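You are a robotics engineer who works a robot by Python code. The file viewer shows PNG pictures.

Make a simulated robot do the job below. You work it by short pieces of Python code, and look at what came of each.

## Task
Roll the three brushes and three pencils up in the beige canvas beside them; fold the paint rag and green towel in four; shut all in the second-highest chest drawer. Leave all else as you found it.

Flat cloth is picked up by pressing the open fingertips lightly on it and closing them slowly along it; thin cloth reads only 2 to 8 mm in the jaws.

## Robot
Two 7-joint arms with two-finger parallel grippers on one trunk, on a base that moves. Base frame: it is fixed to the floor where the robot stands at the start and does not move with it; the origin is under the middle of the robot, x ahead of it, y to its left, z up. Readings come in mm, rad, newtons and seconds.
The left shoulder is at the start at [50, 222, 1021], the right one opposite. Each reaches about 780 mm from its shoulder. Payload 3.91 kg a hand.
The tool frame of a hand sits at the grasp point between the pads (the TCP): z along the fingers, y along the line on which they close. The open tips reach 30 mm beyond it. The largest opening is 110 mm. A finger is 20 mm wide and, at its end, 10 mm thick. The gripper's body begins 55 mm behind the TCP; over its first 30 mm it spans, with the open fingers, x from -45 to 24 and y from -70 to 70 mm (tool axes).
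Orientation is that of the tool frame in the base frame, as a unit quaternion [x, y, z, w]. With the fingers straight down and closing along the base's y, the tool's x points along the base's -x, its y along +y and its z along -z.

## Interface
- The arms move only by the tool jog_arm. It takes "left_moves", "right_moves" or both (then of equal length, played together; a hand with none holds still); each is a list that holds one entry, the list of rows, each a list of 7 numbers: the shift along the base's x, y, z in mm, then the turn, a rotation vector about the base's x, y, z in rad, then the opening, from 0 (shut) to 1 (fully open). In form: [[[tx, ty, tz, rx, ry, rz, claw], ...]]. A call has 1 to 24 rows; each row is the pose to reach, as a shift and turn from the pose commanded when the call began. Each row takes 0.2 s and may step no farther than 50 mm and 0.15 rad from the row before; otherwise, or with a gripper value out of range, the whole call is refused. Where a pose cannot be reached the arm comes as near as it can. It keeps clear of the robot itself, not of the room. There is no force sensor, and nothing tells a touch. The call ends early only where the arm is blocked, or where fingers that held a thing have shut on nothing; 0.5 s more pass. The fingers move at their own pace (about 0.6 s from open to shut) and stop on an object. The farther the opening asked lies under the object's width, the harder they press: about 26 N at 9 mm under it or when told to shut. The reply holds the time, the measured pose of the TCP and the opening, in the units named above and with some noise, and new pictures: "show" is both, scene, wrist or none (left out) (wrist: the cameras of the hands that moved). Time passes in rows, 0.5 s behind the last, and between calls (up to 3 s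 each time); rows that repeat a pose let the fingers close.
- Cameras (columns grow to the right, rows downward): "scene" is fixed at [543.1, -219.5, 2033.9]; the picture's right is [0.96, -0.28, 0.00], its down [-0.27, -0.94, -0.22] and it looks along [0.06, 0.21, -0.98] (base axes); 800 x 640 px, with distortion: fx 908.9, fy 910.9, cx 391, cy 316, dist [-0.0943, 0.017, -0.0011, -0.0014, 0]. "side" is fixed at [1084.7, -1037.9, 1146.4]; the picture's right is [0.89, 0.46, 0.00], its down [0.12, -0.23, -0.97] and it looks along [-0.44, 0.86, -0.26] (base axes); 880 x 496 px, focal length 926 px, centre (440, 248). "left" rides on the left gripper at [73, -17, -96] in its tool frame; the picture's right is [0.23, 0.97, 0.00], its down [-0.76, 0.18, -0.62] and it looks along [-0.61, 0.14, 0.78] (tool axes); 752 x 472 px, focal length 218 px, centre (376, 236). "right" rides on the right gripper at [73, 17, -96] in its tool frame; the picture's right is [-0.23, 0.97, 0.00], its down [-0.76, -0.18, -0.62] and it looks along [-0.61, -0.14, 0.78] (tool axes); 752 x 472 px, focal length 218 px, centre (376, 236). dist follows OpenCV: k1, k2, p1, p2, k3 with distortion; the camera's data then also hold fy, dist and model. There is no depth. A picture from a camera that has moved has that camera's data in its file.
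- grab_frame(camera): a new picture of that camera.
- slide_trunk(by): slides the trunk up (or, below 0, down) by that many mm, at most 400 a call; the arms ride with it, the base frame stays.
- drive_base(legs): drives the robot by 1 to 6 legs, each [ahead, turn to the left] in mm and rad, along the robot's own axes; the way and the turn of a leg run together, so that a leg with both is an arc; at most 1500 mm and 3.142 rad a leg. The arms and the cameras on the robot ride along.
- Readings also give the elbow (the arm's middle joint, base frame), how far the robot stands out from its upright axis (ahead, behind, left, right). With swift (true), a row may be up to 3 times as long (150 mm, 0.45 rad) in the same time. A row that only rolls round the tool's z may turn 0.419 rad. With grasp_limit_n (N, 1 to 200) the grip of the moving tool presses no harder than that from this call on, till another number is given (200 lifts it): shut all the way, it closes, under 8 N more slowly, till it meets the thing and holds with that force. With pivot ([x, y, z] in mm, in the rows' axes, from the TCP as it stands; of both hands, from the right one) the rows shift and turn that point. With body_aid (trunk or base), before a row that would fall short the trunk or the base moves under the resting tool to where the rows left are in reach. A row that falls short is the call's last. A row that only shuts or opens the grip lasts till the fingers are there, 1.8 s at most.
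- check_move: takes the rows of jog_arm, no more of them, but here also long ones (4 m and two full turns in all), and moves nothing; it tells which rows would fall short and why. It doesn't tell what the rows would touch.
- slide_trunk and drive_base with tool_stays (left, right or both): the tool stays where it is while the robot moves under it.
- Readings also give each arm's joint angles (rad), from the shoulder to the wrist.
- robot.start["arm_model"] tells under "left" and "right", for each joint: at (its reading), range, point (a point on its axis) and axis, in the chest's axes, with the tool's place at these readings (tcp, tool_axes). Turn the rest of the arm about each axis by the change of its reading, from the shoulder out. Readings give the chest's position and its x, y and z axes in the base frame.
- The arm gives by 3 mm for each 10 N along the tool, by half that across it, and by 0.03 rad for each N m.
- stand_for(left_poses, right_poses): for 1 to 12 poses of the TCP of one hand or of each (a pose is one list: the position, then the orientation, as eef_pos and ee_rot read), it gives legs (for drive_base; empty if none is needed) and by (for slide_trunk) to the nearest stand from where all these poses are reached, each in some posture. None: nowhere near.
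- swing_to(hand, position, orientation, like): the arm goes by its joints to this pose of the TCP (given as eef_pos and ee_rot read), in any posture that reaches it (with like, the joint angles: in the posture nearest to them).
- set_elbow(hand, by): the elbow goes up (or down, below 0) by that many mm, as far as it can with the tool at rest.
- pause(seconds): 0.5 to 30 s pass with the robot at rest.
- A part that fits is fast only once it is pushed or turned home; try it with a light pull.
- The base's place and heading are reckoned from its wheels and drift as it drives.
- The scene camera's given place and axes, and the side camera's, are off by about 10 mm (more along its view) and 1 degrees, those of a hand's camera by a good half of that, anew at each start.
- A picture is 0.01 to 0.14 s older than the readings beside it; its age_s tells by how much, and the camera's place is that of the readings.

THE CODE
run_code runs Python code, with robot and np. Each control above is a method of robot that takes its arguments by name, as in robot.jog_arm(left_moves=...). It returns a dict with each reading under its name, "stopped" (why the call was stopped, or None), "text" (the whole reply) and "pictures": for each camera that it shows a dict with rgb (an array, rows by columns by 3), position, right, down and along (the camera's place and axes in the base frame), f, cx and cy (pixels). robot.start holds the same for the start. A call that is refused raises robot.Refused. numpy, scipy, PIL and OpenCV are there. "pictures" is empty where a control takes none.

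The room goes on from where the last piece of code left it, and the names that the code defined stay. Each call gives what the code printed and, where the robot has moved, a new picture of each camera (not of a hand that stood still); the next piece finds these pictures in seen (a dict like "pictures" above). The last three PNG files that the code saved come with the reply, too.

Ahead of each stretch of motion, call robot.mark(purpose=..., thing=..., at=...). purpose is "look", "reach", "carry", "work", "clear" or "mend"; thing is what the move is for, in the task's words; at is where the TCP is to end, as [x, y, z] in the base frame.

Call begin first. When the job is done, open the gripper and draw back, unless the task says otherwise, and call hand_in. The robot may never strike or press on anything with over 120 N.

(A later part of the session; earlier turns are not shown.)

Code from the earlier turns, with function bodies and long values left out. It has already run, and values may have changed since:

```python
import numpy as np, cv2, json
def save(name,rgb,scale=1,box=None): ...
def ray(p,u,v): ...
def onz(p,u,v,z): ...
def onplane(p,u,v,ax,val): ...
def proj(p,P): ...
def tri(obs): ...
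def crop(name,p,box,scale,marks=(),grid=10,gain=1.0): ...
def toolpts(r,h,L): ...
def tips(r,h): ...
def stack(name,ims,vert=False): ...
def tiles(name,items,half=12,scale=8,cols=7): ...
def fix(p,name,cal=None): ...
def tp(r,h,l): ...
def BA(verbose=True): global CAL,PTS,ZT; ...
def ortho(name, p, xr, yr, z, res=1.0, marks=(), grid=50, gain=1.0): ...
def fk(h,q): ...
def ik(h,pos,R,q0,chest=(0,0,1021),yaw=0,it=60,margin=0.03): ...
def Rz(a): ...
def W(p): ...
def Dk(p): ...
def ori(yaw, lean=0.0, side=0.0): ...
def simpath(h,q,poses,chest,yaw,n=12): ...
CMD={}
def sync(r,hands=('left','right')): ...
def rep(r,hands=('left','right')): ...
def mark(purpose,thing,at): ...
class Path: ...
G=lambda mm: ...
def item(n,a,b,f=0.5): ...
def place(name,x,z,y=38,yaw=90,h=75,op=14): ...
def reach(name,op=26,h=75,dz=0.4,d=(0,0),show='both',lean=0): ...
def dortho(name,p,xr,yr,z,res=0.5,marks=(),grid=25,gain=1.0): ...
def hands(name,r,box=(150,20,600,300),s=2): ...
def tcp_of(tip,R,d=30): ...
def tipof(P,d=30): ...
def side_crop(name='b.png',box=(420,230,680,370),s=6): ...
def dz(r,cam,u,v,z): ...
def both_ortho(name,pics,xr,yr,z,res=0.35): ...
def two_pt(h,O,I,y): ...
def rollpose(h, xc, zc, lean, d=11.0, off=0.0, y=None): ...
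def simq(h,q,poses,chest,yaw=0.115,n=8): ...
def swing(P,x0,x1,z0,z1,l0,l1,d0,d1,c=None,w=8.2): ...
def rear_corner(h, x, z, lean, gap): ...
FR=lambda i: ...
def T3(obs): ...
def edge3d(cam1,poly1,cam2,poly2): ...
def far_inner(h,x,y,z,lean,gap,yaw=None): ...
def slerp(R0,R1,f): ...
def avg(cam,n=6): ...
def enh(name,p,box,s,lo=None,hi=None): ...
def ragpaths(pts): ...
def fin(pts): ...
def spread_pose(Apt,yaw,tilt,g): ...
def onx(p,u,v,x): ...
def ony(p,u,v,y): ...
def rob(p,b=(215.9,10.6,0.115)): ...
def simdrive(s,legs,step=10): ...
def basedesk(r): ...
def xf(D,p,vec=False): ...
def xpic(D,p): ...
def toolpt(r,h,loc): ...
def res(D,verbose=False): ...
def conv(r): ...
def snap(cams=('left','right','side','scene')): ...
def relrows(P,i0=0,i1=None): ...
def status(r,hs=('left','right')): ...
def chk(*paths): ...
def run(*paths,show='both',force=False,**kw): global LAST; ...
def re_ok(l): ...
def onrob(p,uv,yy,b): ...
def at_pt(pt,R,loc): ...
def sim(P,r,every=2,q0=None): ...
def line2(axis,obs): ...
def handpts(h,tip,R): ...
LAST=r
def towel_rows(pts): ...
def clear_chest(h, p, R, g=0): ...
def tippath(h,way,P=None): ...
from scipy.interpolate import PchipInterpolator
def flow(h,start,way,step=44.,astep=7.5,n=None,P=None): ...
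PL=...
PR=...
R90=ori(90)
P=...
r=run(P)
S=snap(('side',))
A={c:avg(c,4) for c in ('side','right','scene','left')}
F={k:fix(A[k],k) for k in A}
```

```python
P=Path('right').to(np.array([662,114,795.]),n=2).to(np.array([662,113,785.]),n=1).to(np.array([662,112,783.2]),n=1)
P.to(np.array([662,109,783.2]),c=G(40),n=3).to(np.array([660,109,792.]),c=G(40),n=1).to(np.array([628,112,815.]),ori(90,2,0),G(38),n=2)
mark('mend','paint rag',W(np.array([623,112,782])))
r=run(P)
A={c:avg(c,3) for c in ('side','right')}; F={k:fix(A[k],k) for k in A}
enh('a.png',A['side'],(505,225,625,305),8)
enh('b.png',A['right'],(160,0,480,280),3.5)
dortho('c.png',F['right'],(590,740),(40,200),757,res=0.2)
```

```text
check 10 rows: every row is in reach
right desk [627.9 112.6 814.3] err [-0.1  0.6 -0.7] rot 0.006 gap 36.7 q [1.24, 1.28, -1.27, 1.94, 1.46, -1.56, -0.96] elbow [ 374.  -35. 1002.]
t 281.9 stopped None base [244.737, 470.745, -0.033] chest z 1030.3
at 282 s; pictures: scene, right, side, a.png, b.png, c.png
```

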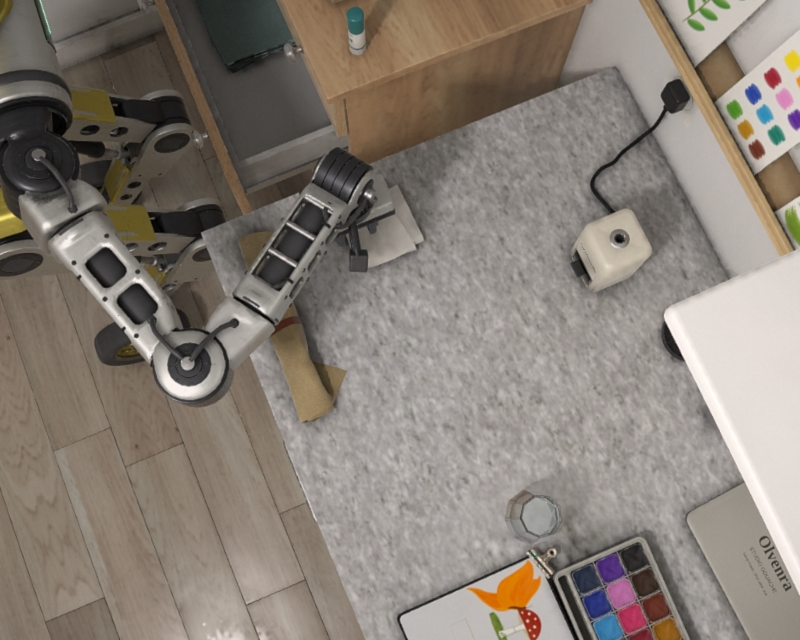

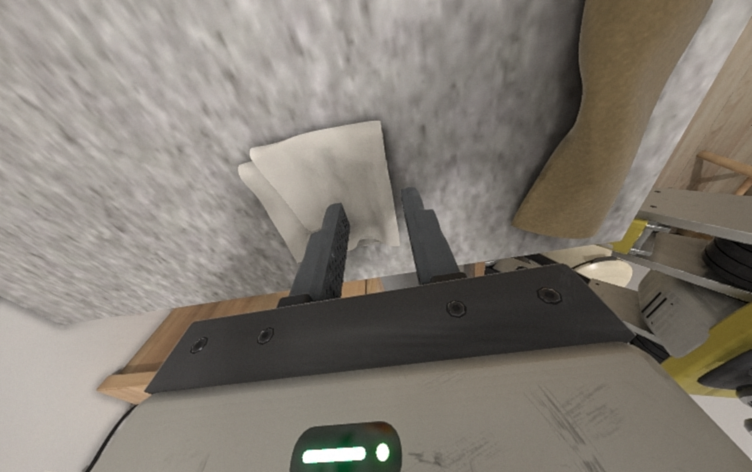

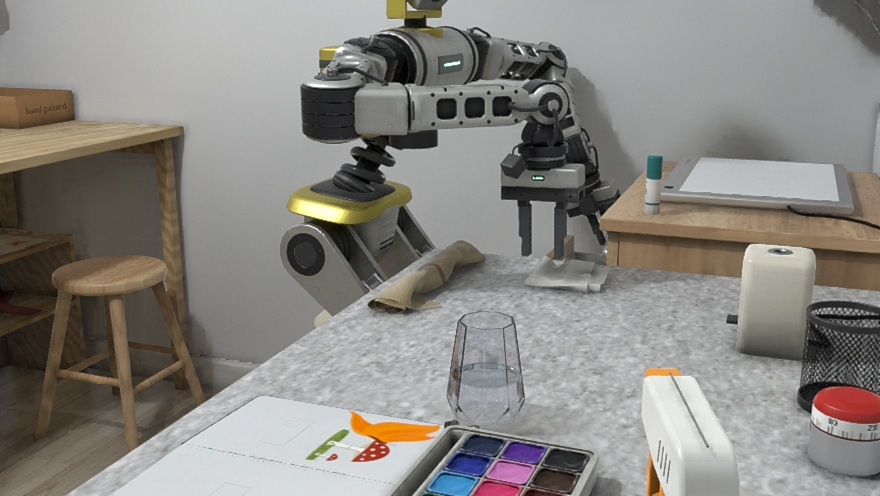

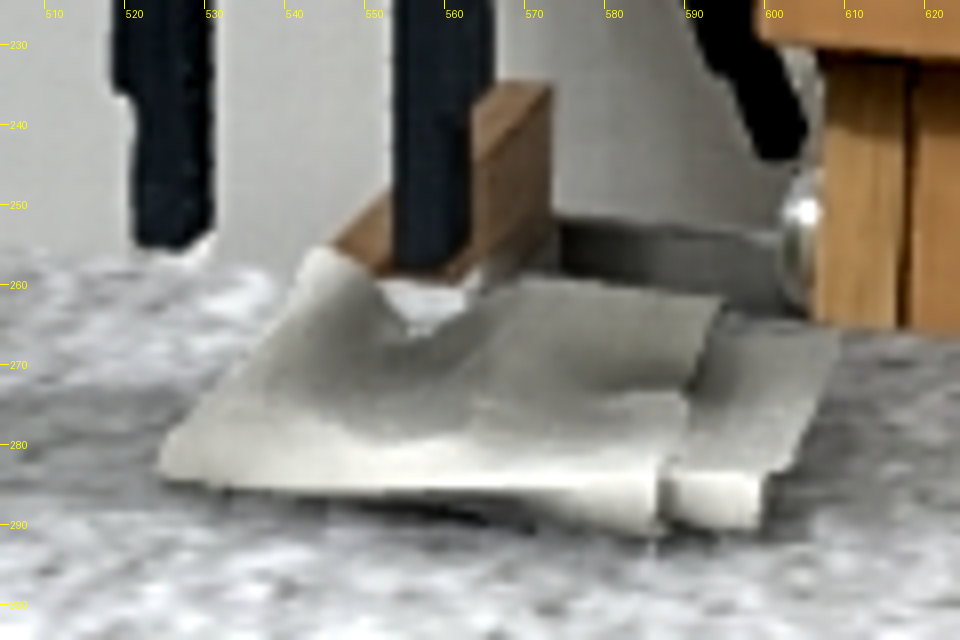

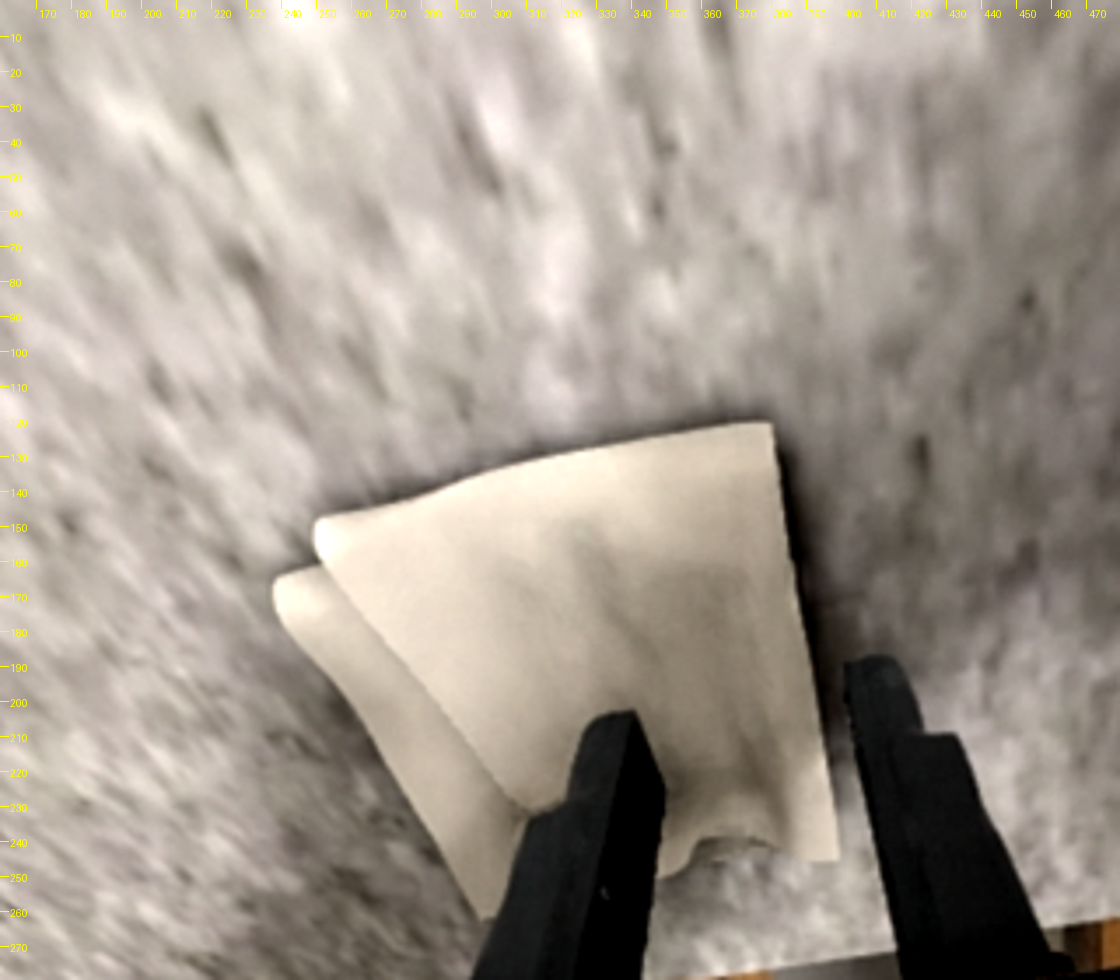

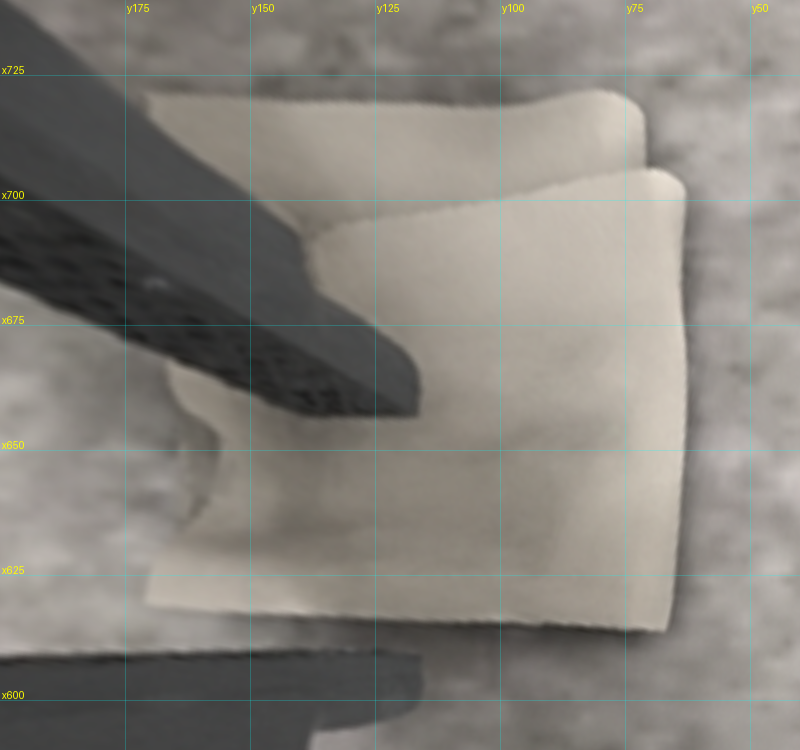

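```python
Rg=ori(90,2.3,0)
P=Path('right').to(np.array([624,116,796.]),Rg,G(38),n=1).to(np.array([624,116,785.]),n=1).to(np.array([624,116,781.5]),n=1)
for i,g in enumerate([32,26,20,14,8,0]): P.to(np.array([624+2.7*(i+1),116,781.5]),c=G(g) if g else 0,n=1)
P.hold(1,0).to(np.array([641,116,792.]),n=1).to(np.array([646,118,815.]),n=1).to(np.array([652,122,845.]),ori(90,0,0),n=1).to(np.array([654,126,862.]),n=1)
mark('reach','paint rag',W(np.array([640,116,782])))
r=run(P)
A={c:avg(c,3) for c in ('side','right')}; F={k:fix(A[k],k) for k in A}
enh('a.png',A['side'],(505,190,635,305),8)
enh('b.png',A['right'],(260,60,480,280),4.5)
```

```text
check 14 rows: every row is in reach
right desk [653.4 125.5 860.8] err [-0.6 -0.5 -1.2] rot 0.004 gap 4.0 q [1.39, 1.16, -1.27, 1.82, 1.53, -1.72, -0.96] elbow [ 409.  -21. 1009.]
t 285.7 stopped None base [244.737, 470.745, -0.033] chest z 1027.9
at 286 s; pictures: scene, right, side, a.png, b.png
```

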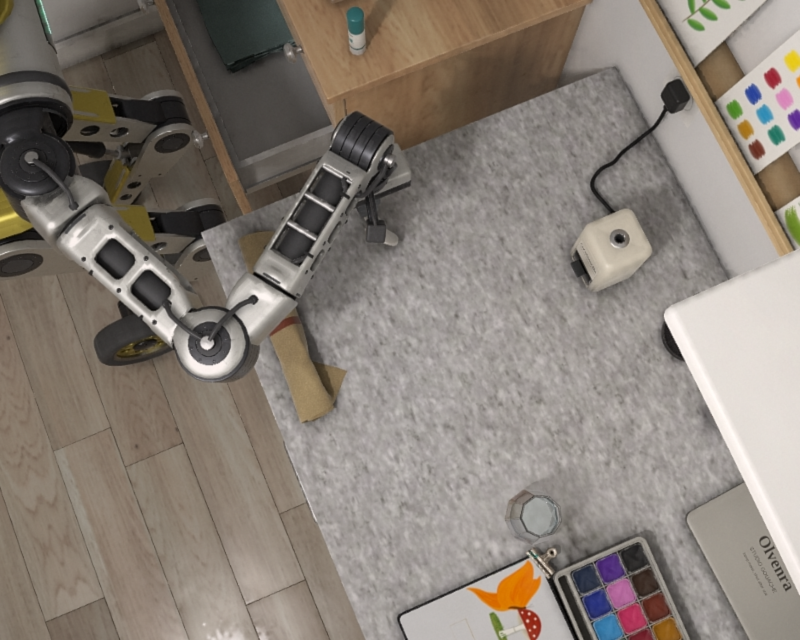

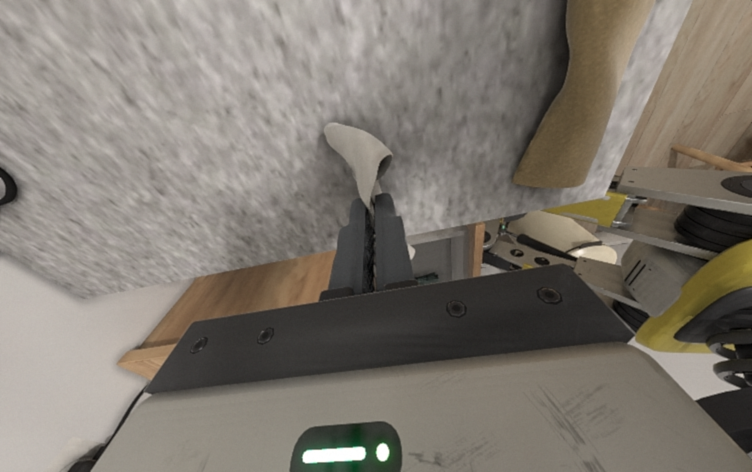

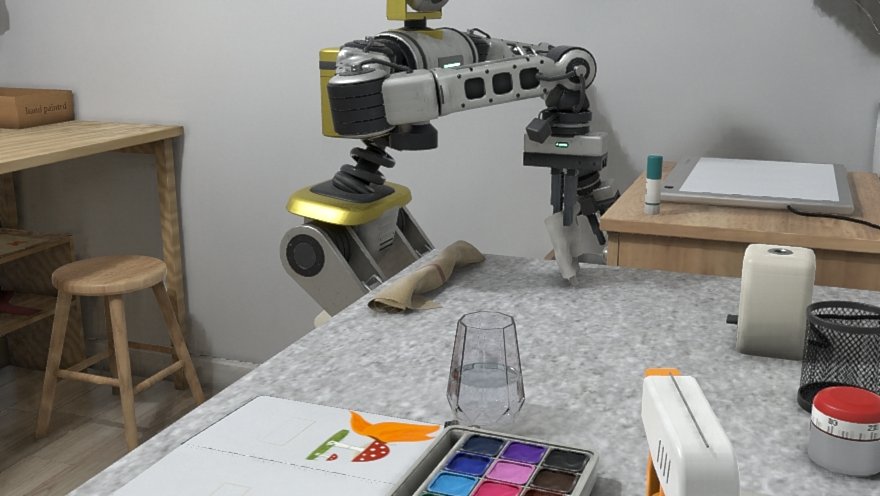

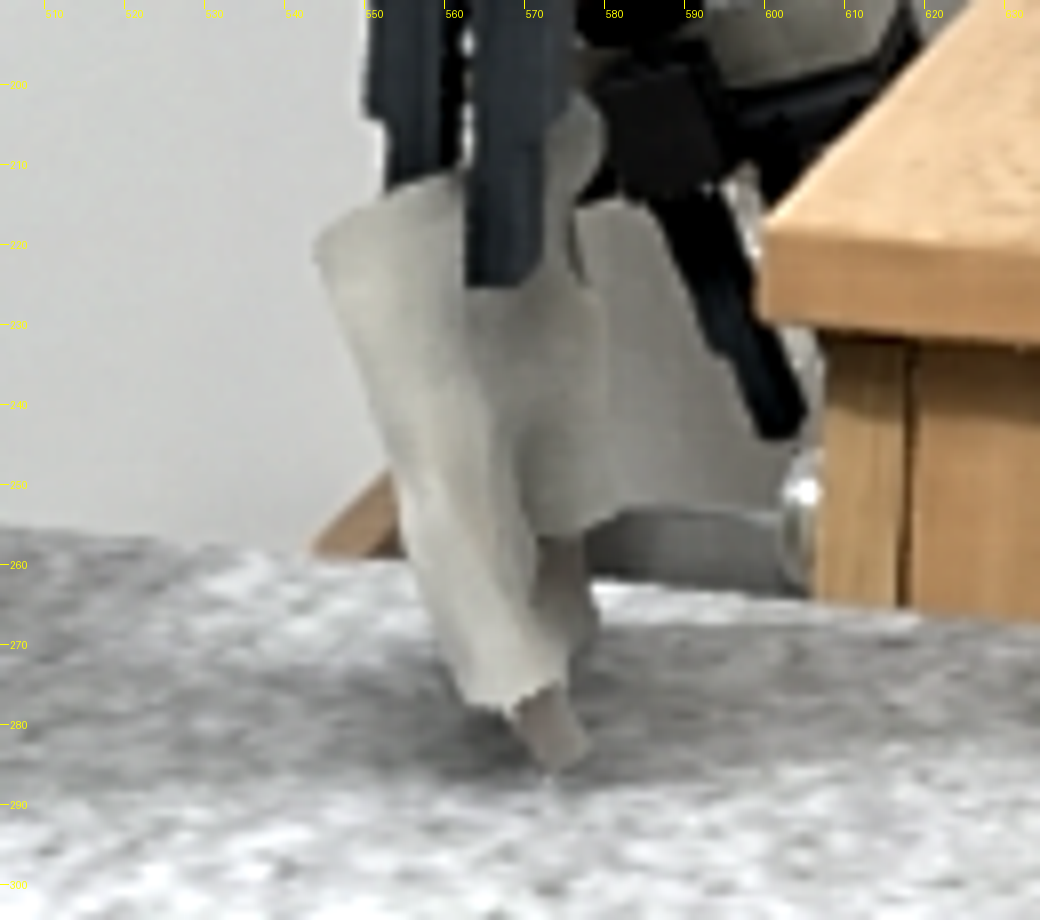

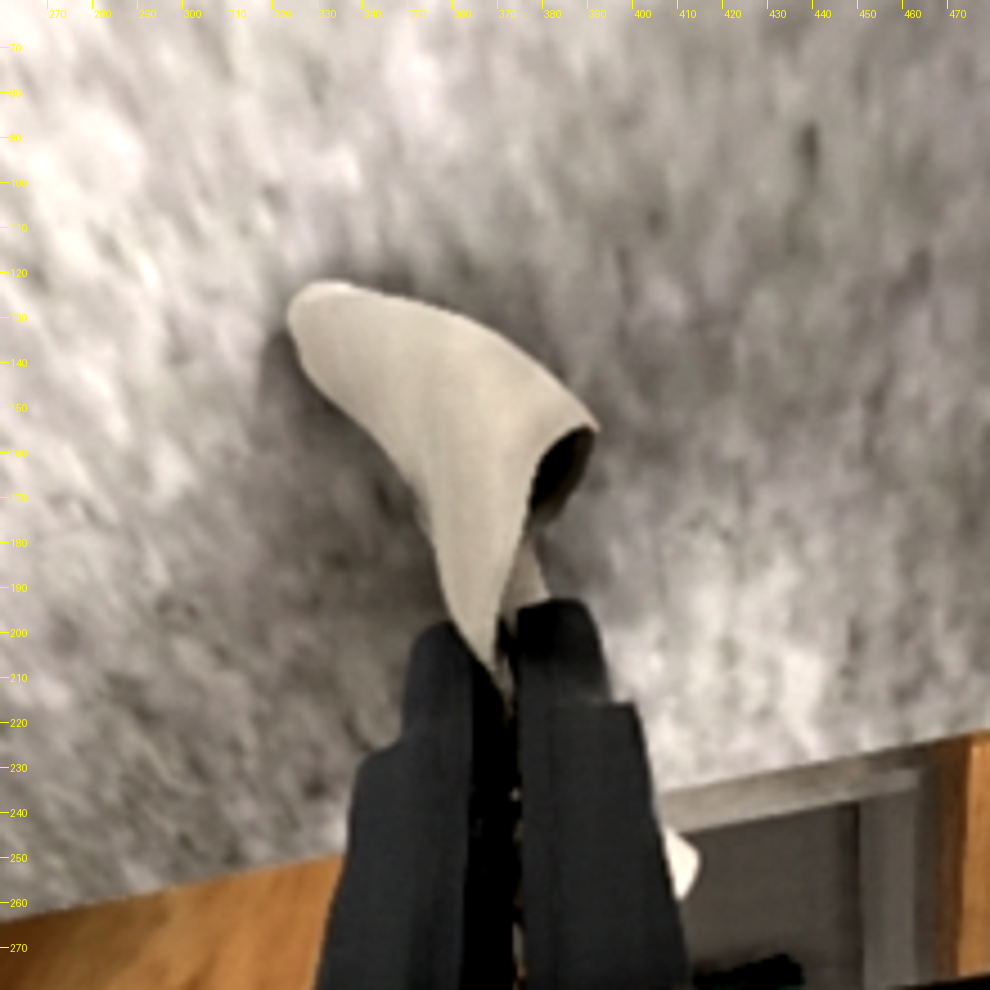

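```python
t=tipof(Path('right')); print(t)
P=flow('right',(*t,90,0,0,0),[(640,160,850,90,0,0,0),(600,270,852,90,0,0,0),(575,390,820,90,0,0,0),(574,475,745,90,5,0,0),(592,500,670,90,15,0,0),(622,502,615,90,27,0,0),(643,502,585,90,33,0,0)])
print([min(clear_chest('right',p,R,4).values()) for p,R,c in P.rows]); print(clear_chest('right',*P.rows[-1][:2],4))
mark('carry','paint rag',W(np.array([595,502,530])))
r=run(P)
A={c:avg(c,3) for c in ('left','right','scene')}; F={k:fix(A[k],k) for k in A}
enh('b.png',A['right'],(220,30,520,280),3.5,20,190)
```

```text
[654. 126. 832.]
[175.0, 144.0, 113.0, 90.0, 80.0, 82.0, 82.0, 79.0, 74.0, 58.0, 46.0, 43.0, 28.0, 13.0, 6.0]
{'top': 37.0, 'lid': 71.0, 'knob': 6.0, 'front': 50.0, 'side': 75.0, 'floor': 86.0}
check 15 rows: every row is in reach
right desk [626.5 502.  608.3] err [-0.1 -0.  -1.9] rot 0.009 gap 4.0 q [1.05, 0.08, -1.94, 1.6, 0.43, -1.35, 0.29] elbow [539. 234. 876.]
t 289.2 stopped None base [244.737, 470.745, -0.033] chest z 1030.2
at 290 s; pictures: scene, right, side, b.png
```

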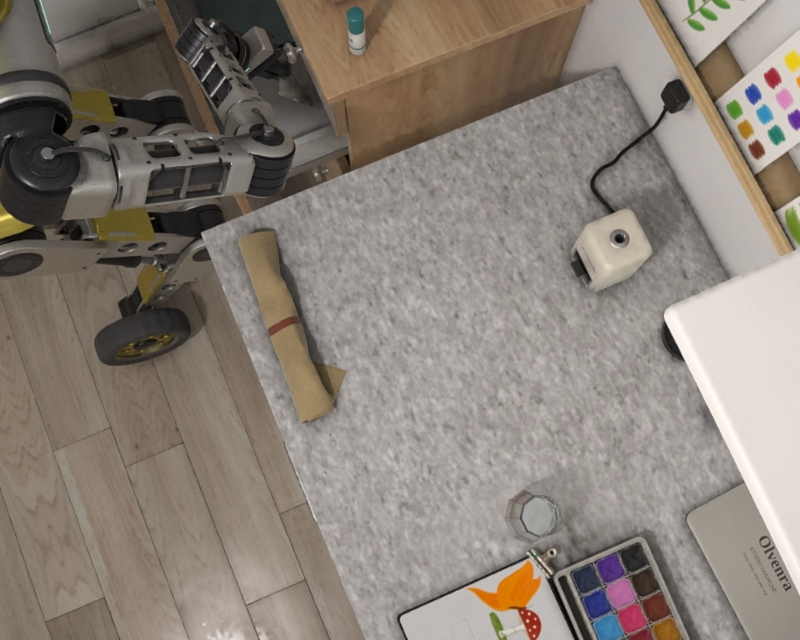

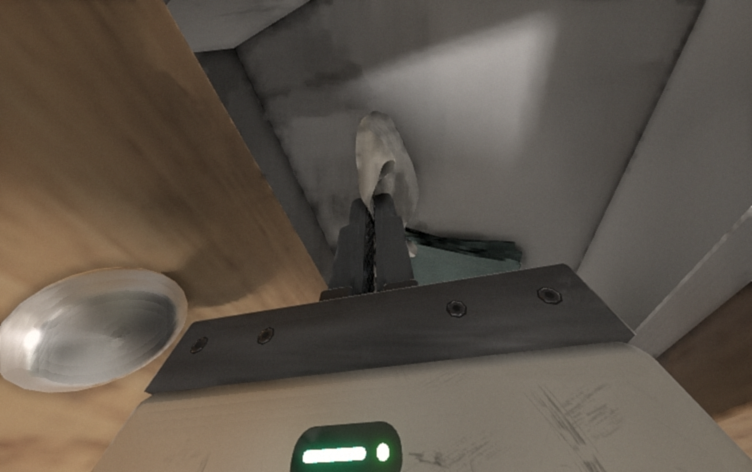

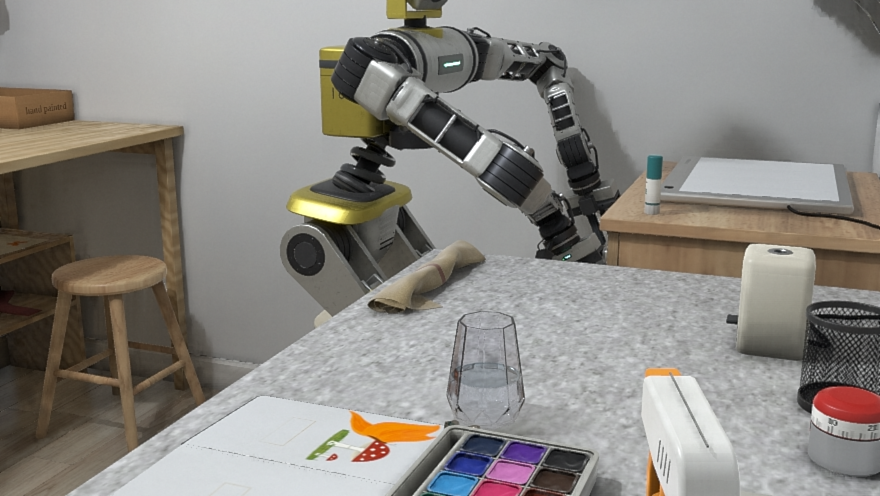

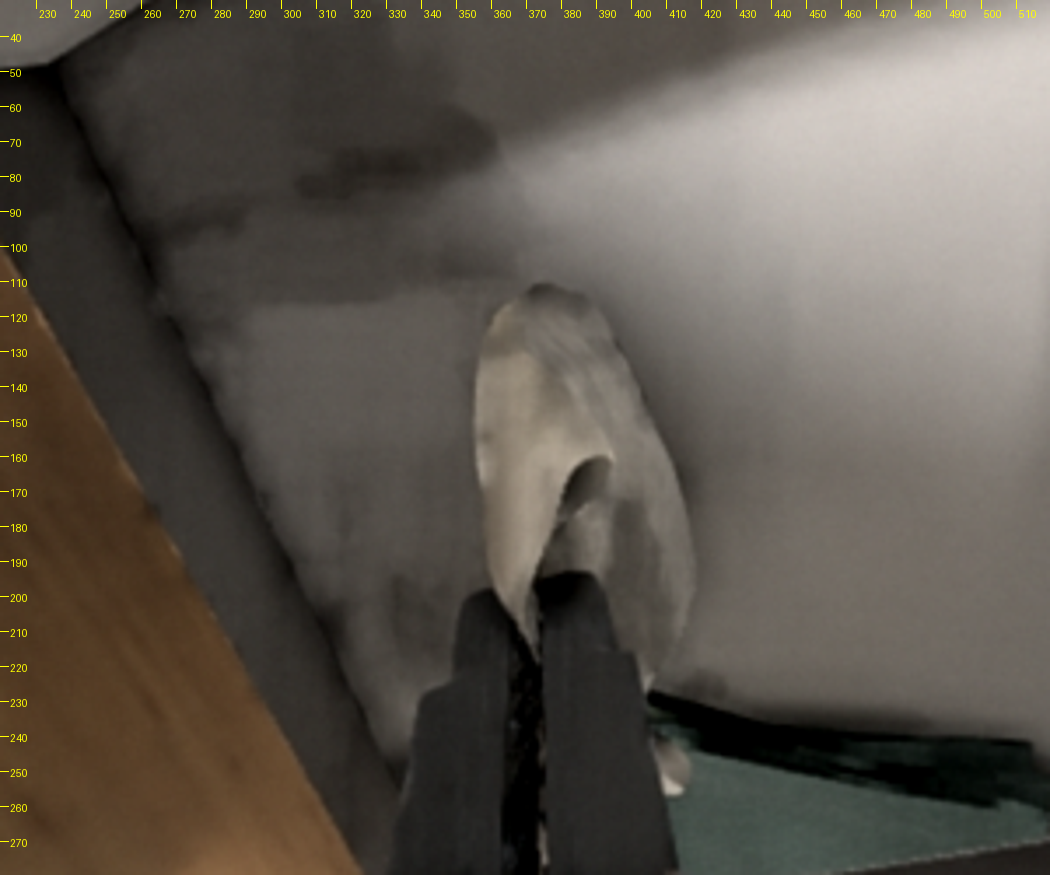

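```python
P=tippath('right',[(636,502,570,90,30,0,0,1),(626,502,551,90,25,0,0,1),(616,502,531,90,20,0,0,1),(607,502,514,90,15,0,0,1),(601,502,503,90,12,0,0,1)])
cl=[clear_chest('right',p,R,4) for p,R,c in P.rows]; print(cl)
assert min(min(v for k,v in c.items() if k!='floor') for c in cl)>=6
r=run(P)
A={c:avg(c,3) for c in ('left','right','scene')}; F={k:fix(A[k],k) for k in A}
enh('b.png',A['right'],(200,40,500,290),3.5,20,190)
```

```text
[{'top': 41.0, 'lid': 79.0, 'knob': 11.0, 'front': 42.0, 'side': 66.0, 'floor': 72.0}, {'top': 42.0, 'lid': 85.0, 'knob': 20.0, 'front': 32.0, 'side': 56.0, 'floor': 54.0}, {'top': 43.0, 'lid': 85.0, 'knob': 27.0, 'front': 23.0, 'side': 46.0, 'floor': 34.0}, {'top': 44.0, 'lid': 78.0, 'knob': 28.0, 'front': 18.0, 'side': 39.0, 'floor': 18.0}, {'top': 48.0, 'lid': 74.0, 'knob': 33.0, 'front': 15.0, 'side': 33.0, 'floor': 8.0}]
check 5 rows: every row is in reach
right desk [593.7 502.3 530.8] err [-1.1  0.3 -1.5] rot 0.003 gap 4.0 q [0.94, 0.04, -1.91, 1.33, 0.75, -1.14, 0.03] elbow [521. 247. 848.]
t 290.9 stopped None base [244.737, 470.745, -0.033] chest z 1028.9
at 291 s; pictures: scene, right, side, b.png
```

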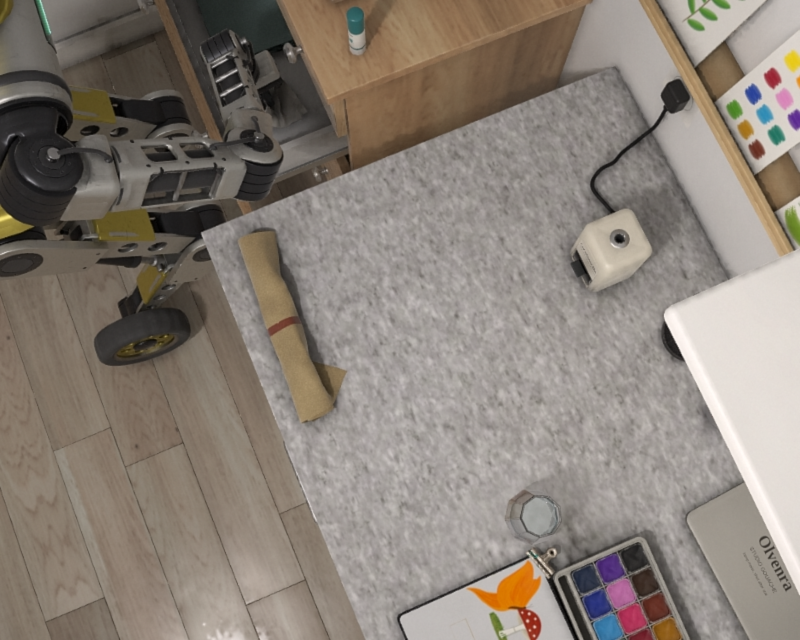

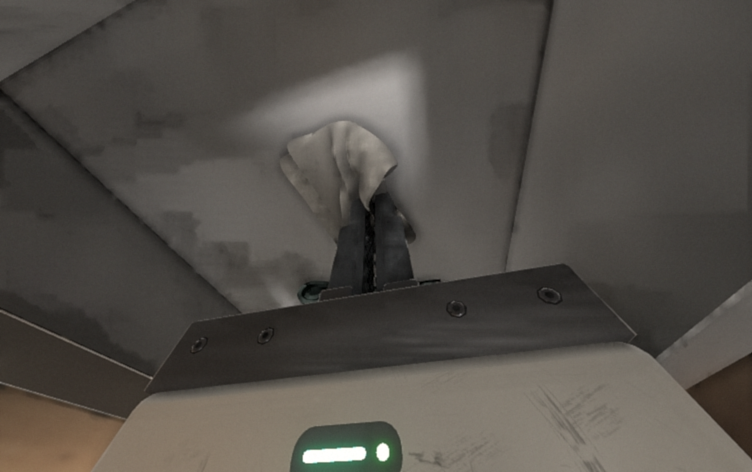

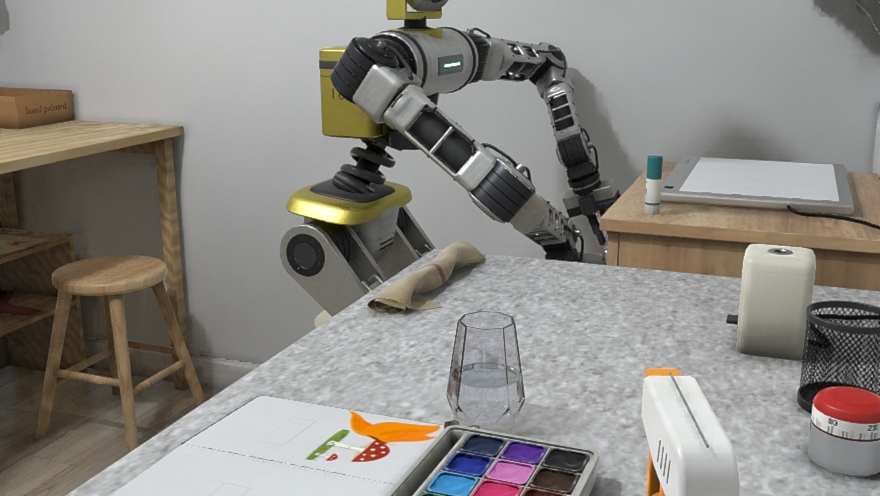

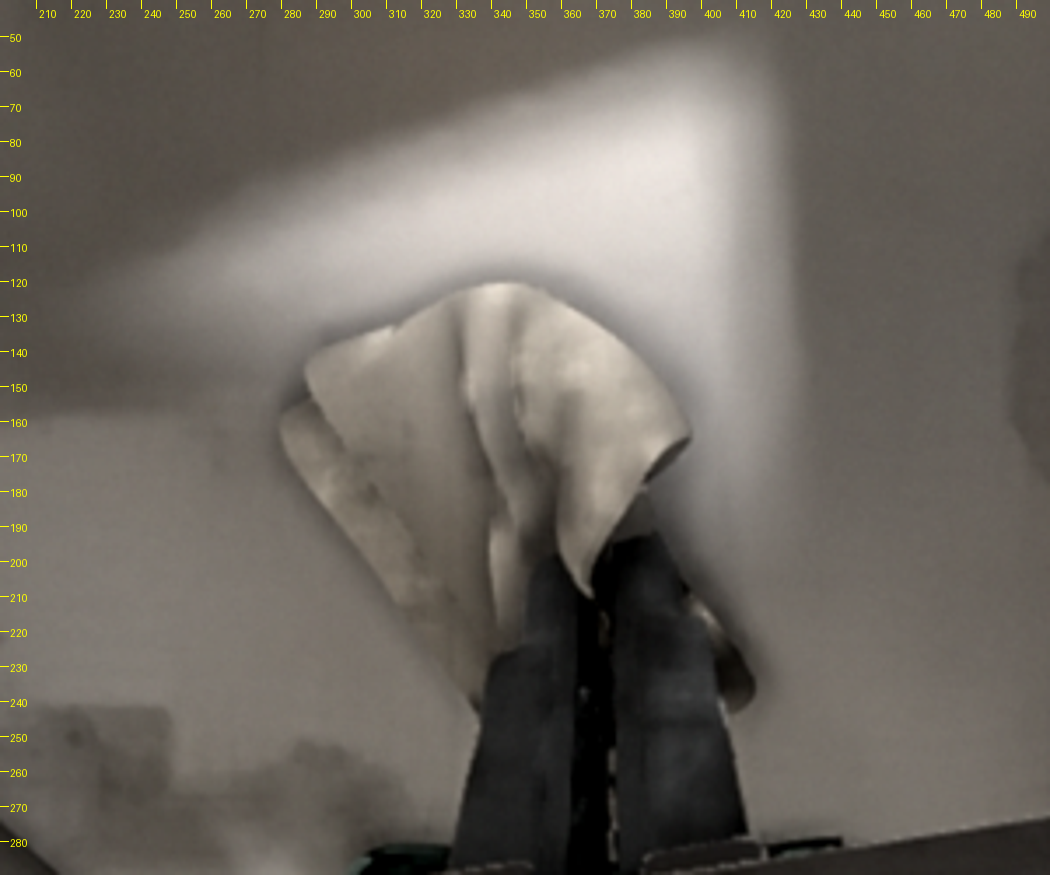

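```python
q=dict(F['right']); q['rgb']=np.clip((q['rgb'].astype(float)-20)*1.6,0,255).astype(np.uint8)
dortho('a.png',q,(540,720),(410,600),497,res=0.22)
enh('b.png',A['scene'],(230,50,340,150),9,20,150)
print([Dk(onz(F['right'],*uv,497)).round() for uv in [(287,146),(280,159),(345,120),(397,165),(415,236),(337,245)]])
```

```text
[array([643., 454., 497.]), array([652., 461., 497.]), array([603., 448., 497.]), array([580., 476., 497.]), array([576., 530., 497.]), array([640., 535., 497.])]
at 291 s; pictures: a.png, b.png
```

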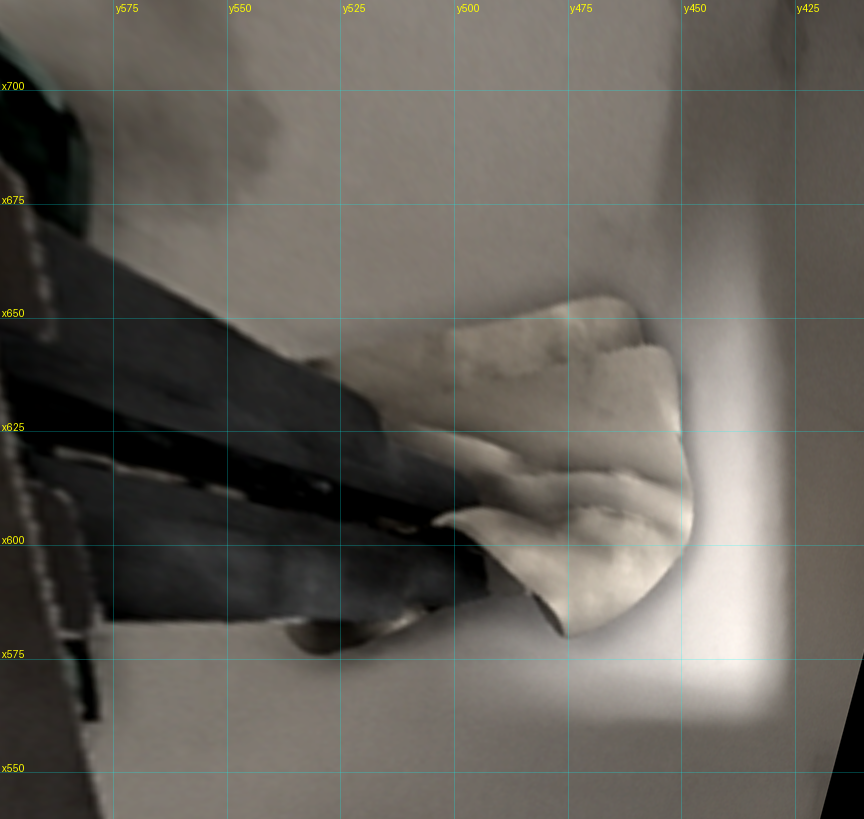

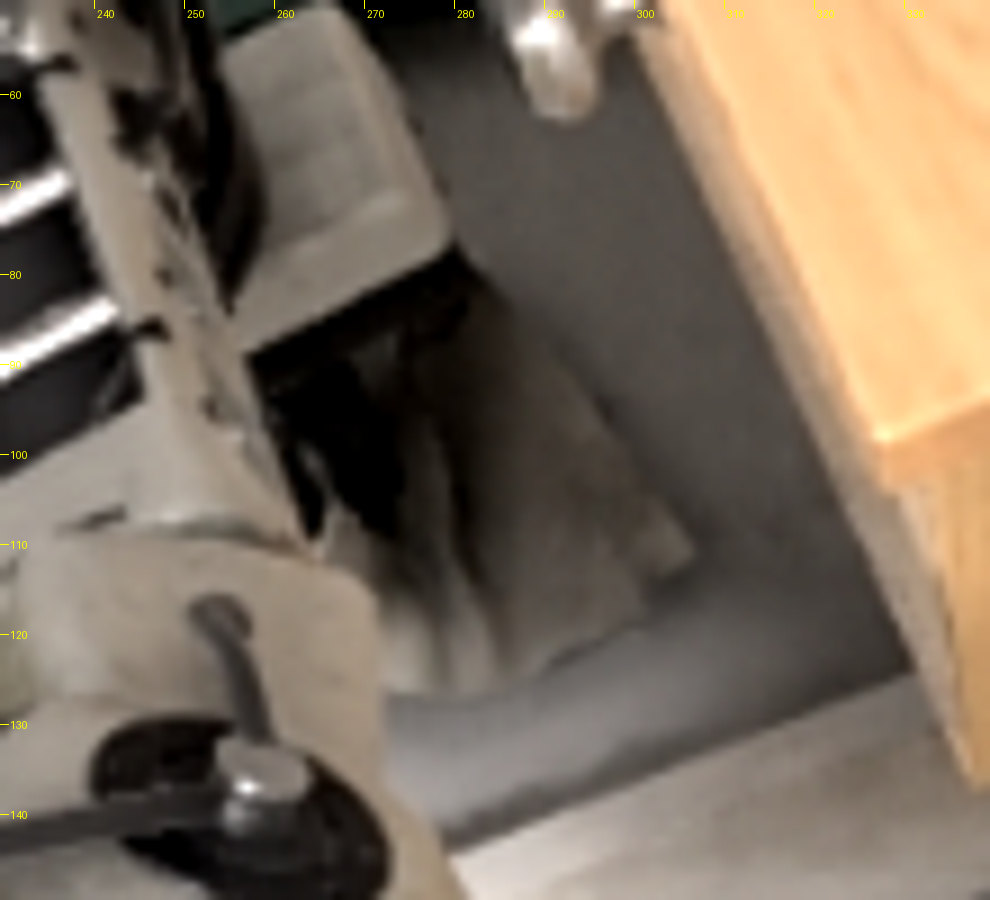

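```python
import inspect
print(status() if callable(status) else status)
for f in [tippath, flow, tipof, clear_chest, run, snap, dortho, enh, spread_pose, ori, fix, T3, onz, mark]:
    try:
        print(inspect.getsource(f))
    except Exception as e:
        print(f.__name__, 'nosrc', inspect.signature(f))
```

```text
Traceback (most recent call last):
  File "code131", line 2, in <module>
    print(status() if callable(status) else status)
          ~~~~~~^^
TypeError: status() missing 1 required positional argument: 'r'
at 291 s; pictures: none, as the robot has not moved
```

```python
import inspect
status(LAST)
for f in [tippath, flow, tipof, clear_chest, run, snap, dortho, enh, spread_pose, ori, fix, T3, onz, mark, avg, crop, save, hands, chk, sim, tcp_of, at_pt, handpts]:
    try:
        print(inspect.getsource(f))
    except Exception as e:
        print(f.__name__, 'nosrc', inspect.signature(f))
print(CMD)
```

```text
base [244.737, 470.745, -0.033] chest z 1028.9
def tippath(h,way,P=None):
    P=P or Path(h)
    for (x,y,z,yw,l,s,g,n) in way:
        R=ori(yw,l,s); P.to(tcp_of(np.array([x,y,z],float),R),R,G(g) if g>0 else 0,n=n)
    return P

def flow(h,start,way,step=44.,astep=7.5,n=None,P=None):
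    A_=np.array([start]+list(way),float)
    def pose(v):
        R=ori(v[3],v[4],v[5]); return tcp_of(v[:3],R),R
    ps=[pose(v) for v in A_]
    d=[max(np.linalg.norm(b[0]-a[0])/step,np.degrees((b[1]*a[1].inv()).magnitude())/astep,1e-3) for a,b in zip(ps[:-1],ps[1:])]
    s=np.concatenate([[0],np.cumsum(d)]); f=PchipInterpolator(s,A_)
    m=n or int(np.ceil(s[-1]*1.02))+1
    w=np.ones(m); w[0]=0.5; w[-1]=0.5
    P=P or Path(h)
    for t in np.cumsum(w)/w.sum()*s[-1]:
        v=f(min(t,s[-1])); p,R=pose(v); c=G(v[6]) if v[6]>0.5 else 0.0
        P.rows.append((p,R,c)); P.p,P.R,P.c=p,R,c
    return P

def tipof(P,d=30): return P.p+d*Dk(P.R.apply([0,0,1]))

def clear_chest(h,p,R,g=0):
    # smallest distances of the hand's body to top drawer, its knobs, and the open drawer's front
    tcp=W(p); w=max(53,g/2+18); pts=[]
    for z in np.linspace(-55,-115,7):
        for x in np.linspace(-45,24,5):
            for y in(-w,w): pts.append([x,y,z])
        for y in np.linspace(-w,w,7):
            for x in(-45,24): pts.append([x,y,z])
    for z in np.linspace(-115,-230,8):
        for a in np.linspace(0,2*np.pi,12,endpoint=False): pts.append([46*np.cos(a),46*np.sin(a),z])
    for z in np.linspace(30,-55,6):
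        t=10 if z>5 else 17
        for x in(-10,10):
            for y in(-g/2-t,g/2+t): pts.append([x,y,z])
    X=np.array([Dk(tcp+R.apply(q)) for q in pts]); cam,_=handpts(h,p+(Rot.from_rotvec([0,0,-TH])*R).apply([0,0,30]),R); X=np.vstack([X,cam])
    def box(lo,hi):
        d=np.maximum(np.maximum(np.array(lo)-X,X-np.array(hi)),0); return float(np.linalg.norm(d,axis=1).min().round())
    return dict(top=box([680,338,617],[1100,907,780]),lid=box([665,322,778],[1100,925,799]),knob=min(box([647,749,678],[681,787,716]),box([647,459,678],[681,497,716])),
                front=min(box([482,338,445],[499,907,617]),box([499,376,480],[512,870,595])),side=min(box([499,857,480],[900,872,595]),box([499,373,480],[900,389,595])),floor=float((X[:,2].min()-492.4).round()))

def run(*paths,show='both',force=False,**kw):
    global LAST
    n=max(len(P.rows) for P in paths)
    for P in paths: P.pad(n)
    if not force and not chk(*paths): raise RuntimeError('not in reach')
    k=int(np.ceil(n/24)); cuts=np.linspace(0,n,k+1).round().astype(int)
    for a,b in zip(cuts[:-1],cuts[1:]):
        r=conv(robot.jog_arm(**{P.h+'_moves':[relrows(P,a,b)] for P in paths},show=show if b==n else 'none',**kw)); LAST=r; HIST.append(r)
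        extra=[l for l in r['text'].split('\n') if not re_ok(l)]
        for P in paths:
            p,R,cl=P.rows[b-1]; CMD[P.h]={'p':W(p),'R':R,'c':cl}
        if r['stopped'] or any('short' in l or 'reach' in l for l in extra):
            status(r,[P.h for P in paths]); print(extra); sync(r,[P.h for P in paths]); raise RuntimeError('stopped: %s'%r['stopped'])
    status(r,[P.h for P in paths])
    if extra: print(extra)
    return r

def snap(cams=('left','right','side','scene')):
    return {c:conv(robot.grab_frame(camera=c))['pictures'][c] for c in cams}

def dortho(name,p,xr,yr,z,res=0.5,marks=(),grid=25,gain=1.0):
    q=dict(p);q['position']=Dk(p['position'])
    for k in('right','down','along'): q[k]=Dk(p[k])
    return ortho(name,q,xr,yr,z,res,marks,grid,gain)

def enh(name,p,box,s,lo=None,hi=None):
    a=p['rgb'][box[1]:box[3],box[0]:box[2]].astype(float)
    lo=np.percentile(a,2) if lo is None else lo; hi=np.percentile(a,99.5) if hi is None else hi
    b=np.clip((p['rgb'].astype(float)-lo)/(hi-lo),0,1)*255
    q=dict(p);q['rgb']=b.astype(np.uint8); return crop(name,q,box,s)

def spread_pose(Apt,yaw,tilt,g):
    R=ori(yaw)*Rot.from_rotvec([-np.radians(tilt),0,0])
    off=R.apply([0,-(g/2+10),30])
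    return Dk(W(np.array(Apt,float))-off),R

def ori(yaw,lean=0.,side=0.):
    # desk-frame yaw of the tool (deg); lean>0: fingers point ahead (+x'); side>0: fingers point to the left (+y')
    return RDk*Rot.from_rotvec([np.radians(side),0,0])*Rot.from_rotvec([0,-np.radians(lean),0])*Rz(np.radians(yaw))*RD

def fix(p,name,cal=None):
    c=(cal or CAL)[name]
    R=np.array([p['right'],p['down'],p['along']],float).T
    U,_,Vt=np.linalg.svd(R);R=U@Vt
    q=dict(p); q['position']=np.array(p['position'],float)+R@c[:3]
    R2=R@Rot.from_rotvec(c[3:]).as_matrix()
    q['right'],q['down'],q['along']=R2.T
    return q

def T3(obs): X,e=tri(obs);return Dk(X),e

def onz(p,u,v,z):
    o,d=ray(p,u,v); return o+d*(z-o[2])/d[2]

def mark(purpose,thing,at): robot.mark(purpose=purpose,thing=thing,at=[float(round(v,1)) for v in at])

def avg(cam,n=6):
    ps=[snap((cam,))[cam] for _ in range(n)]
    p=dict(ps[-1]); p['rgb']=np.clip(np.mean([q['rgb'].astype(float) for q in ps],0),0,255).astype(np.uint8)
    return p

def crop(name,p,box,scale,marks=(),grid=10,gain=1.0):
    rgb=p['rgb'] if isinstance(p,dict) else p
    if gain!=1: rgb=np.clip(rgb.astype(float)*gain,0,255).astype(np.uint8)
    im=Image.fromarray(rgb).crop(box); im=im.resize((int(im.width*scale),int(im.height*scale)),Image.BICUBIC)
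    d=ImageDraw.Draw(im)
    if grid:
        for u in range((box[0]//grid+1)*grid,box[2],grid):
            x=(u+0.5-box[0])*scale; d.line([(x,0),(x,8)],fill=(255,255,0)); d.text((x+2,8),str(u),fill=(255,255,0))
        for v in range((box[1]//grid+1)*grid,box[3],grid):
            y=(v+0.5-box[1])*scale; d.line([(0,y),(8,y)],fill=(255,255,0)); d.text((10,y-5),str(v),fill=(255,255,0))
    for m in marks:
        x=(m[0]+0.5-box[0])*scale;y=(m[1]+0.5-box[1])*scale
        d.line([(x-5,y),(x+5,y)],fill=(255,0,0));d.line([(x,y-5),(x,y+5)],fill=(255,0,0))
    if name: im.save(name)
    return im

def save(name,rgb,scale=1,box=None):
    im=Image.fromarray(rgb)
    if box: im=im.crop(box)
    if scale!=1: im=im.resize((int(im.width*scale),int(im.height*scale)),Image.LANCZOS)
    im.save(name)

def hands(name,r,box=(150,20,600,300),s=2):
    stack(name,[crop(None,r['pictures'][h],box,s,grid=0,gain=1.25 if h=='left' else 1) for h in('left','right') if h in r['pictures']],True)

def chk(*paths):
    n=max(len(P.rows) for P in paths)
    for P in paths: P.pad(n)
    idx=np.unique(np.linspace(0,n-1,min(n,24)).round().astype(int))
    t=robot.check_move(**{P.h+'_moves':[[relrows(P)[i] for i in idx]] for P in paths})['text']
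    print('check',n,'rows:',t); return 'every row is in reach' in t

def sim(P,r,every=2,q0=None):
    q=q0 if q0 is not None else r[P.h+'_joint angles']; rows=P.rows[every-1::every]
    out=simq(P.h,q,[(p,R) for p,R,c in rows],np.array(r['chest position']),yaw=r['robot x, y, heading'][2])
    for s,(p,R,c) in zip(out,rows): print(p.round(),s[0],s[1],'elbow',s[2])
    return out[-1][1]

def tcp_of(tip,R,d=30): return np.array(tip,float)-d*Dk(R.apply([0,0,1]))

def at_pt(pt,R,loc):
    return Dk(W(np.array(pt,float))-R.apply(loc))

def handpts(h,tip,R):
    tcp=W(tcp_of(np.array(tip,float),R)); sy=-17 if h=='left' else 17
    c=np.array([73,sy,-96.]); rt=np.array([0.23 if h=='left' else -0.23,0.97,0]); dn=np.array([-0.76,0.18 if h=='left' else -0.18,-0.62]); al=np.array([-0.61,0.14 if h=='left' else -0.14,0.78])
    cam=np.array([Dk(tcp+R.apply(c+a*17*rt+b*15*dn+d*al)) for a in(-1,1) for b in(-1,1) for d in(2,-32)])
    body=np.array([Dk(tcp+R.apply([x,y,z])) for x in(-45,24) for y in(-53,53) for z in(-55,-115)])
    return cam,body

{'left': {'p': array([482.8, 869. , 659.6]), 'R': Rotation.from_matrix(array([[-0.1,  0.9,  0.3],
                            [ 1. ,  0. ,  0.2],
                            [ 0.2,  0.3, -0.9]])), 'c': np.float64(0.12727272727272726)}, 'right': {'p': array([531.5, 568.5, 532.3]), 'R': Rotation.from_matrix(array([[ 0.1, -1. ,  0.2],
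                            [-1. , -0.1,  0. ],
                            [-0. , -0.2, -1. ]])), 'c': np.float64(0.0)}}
at 291 s; pictures: none, as the robot has not moved
```

```python
S={c:avg(c,4) for c in ('right','left','scene','side')}
save('a.png',S['right']['rgb'],1.6)
dortho('b.png',fix(S['scene'],'scene'),(420,760),(330,920),497,0.5)
save('c.png',S['left']['rgb'],1.6)
print(tipof(Path('right')), tipof(Path('left')))
```

```text
[601. 502. 503.] [592. 812. 632.]
at 291 s; pictures: a.png, b.png, c.png
```

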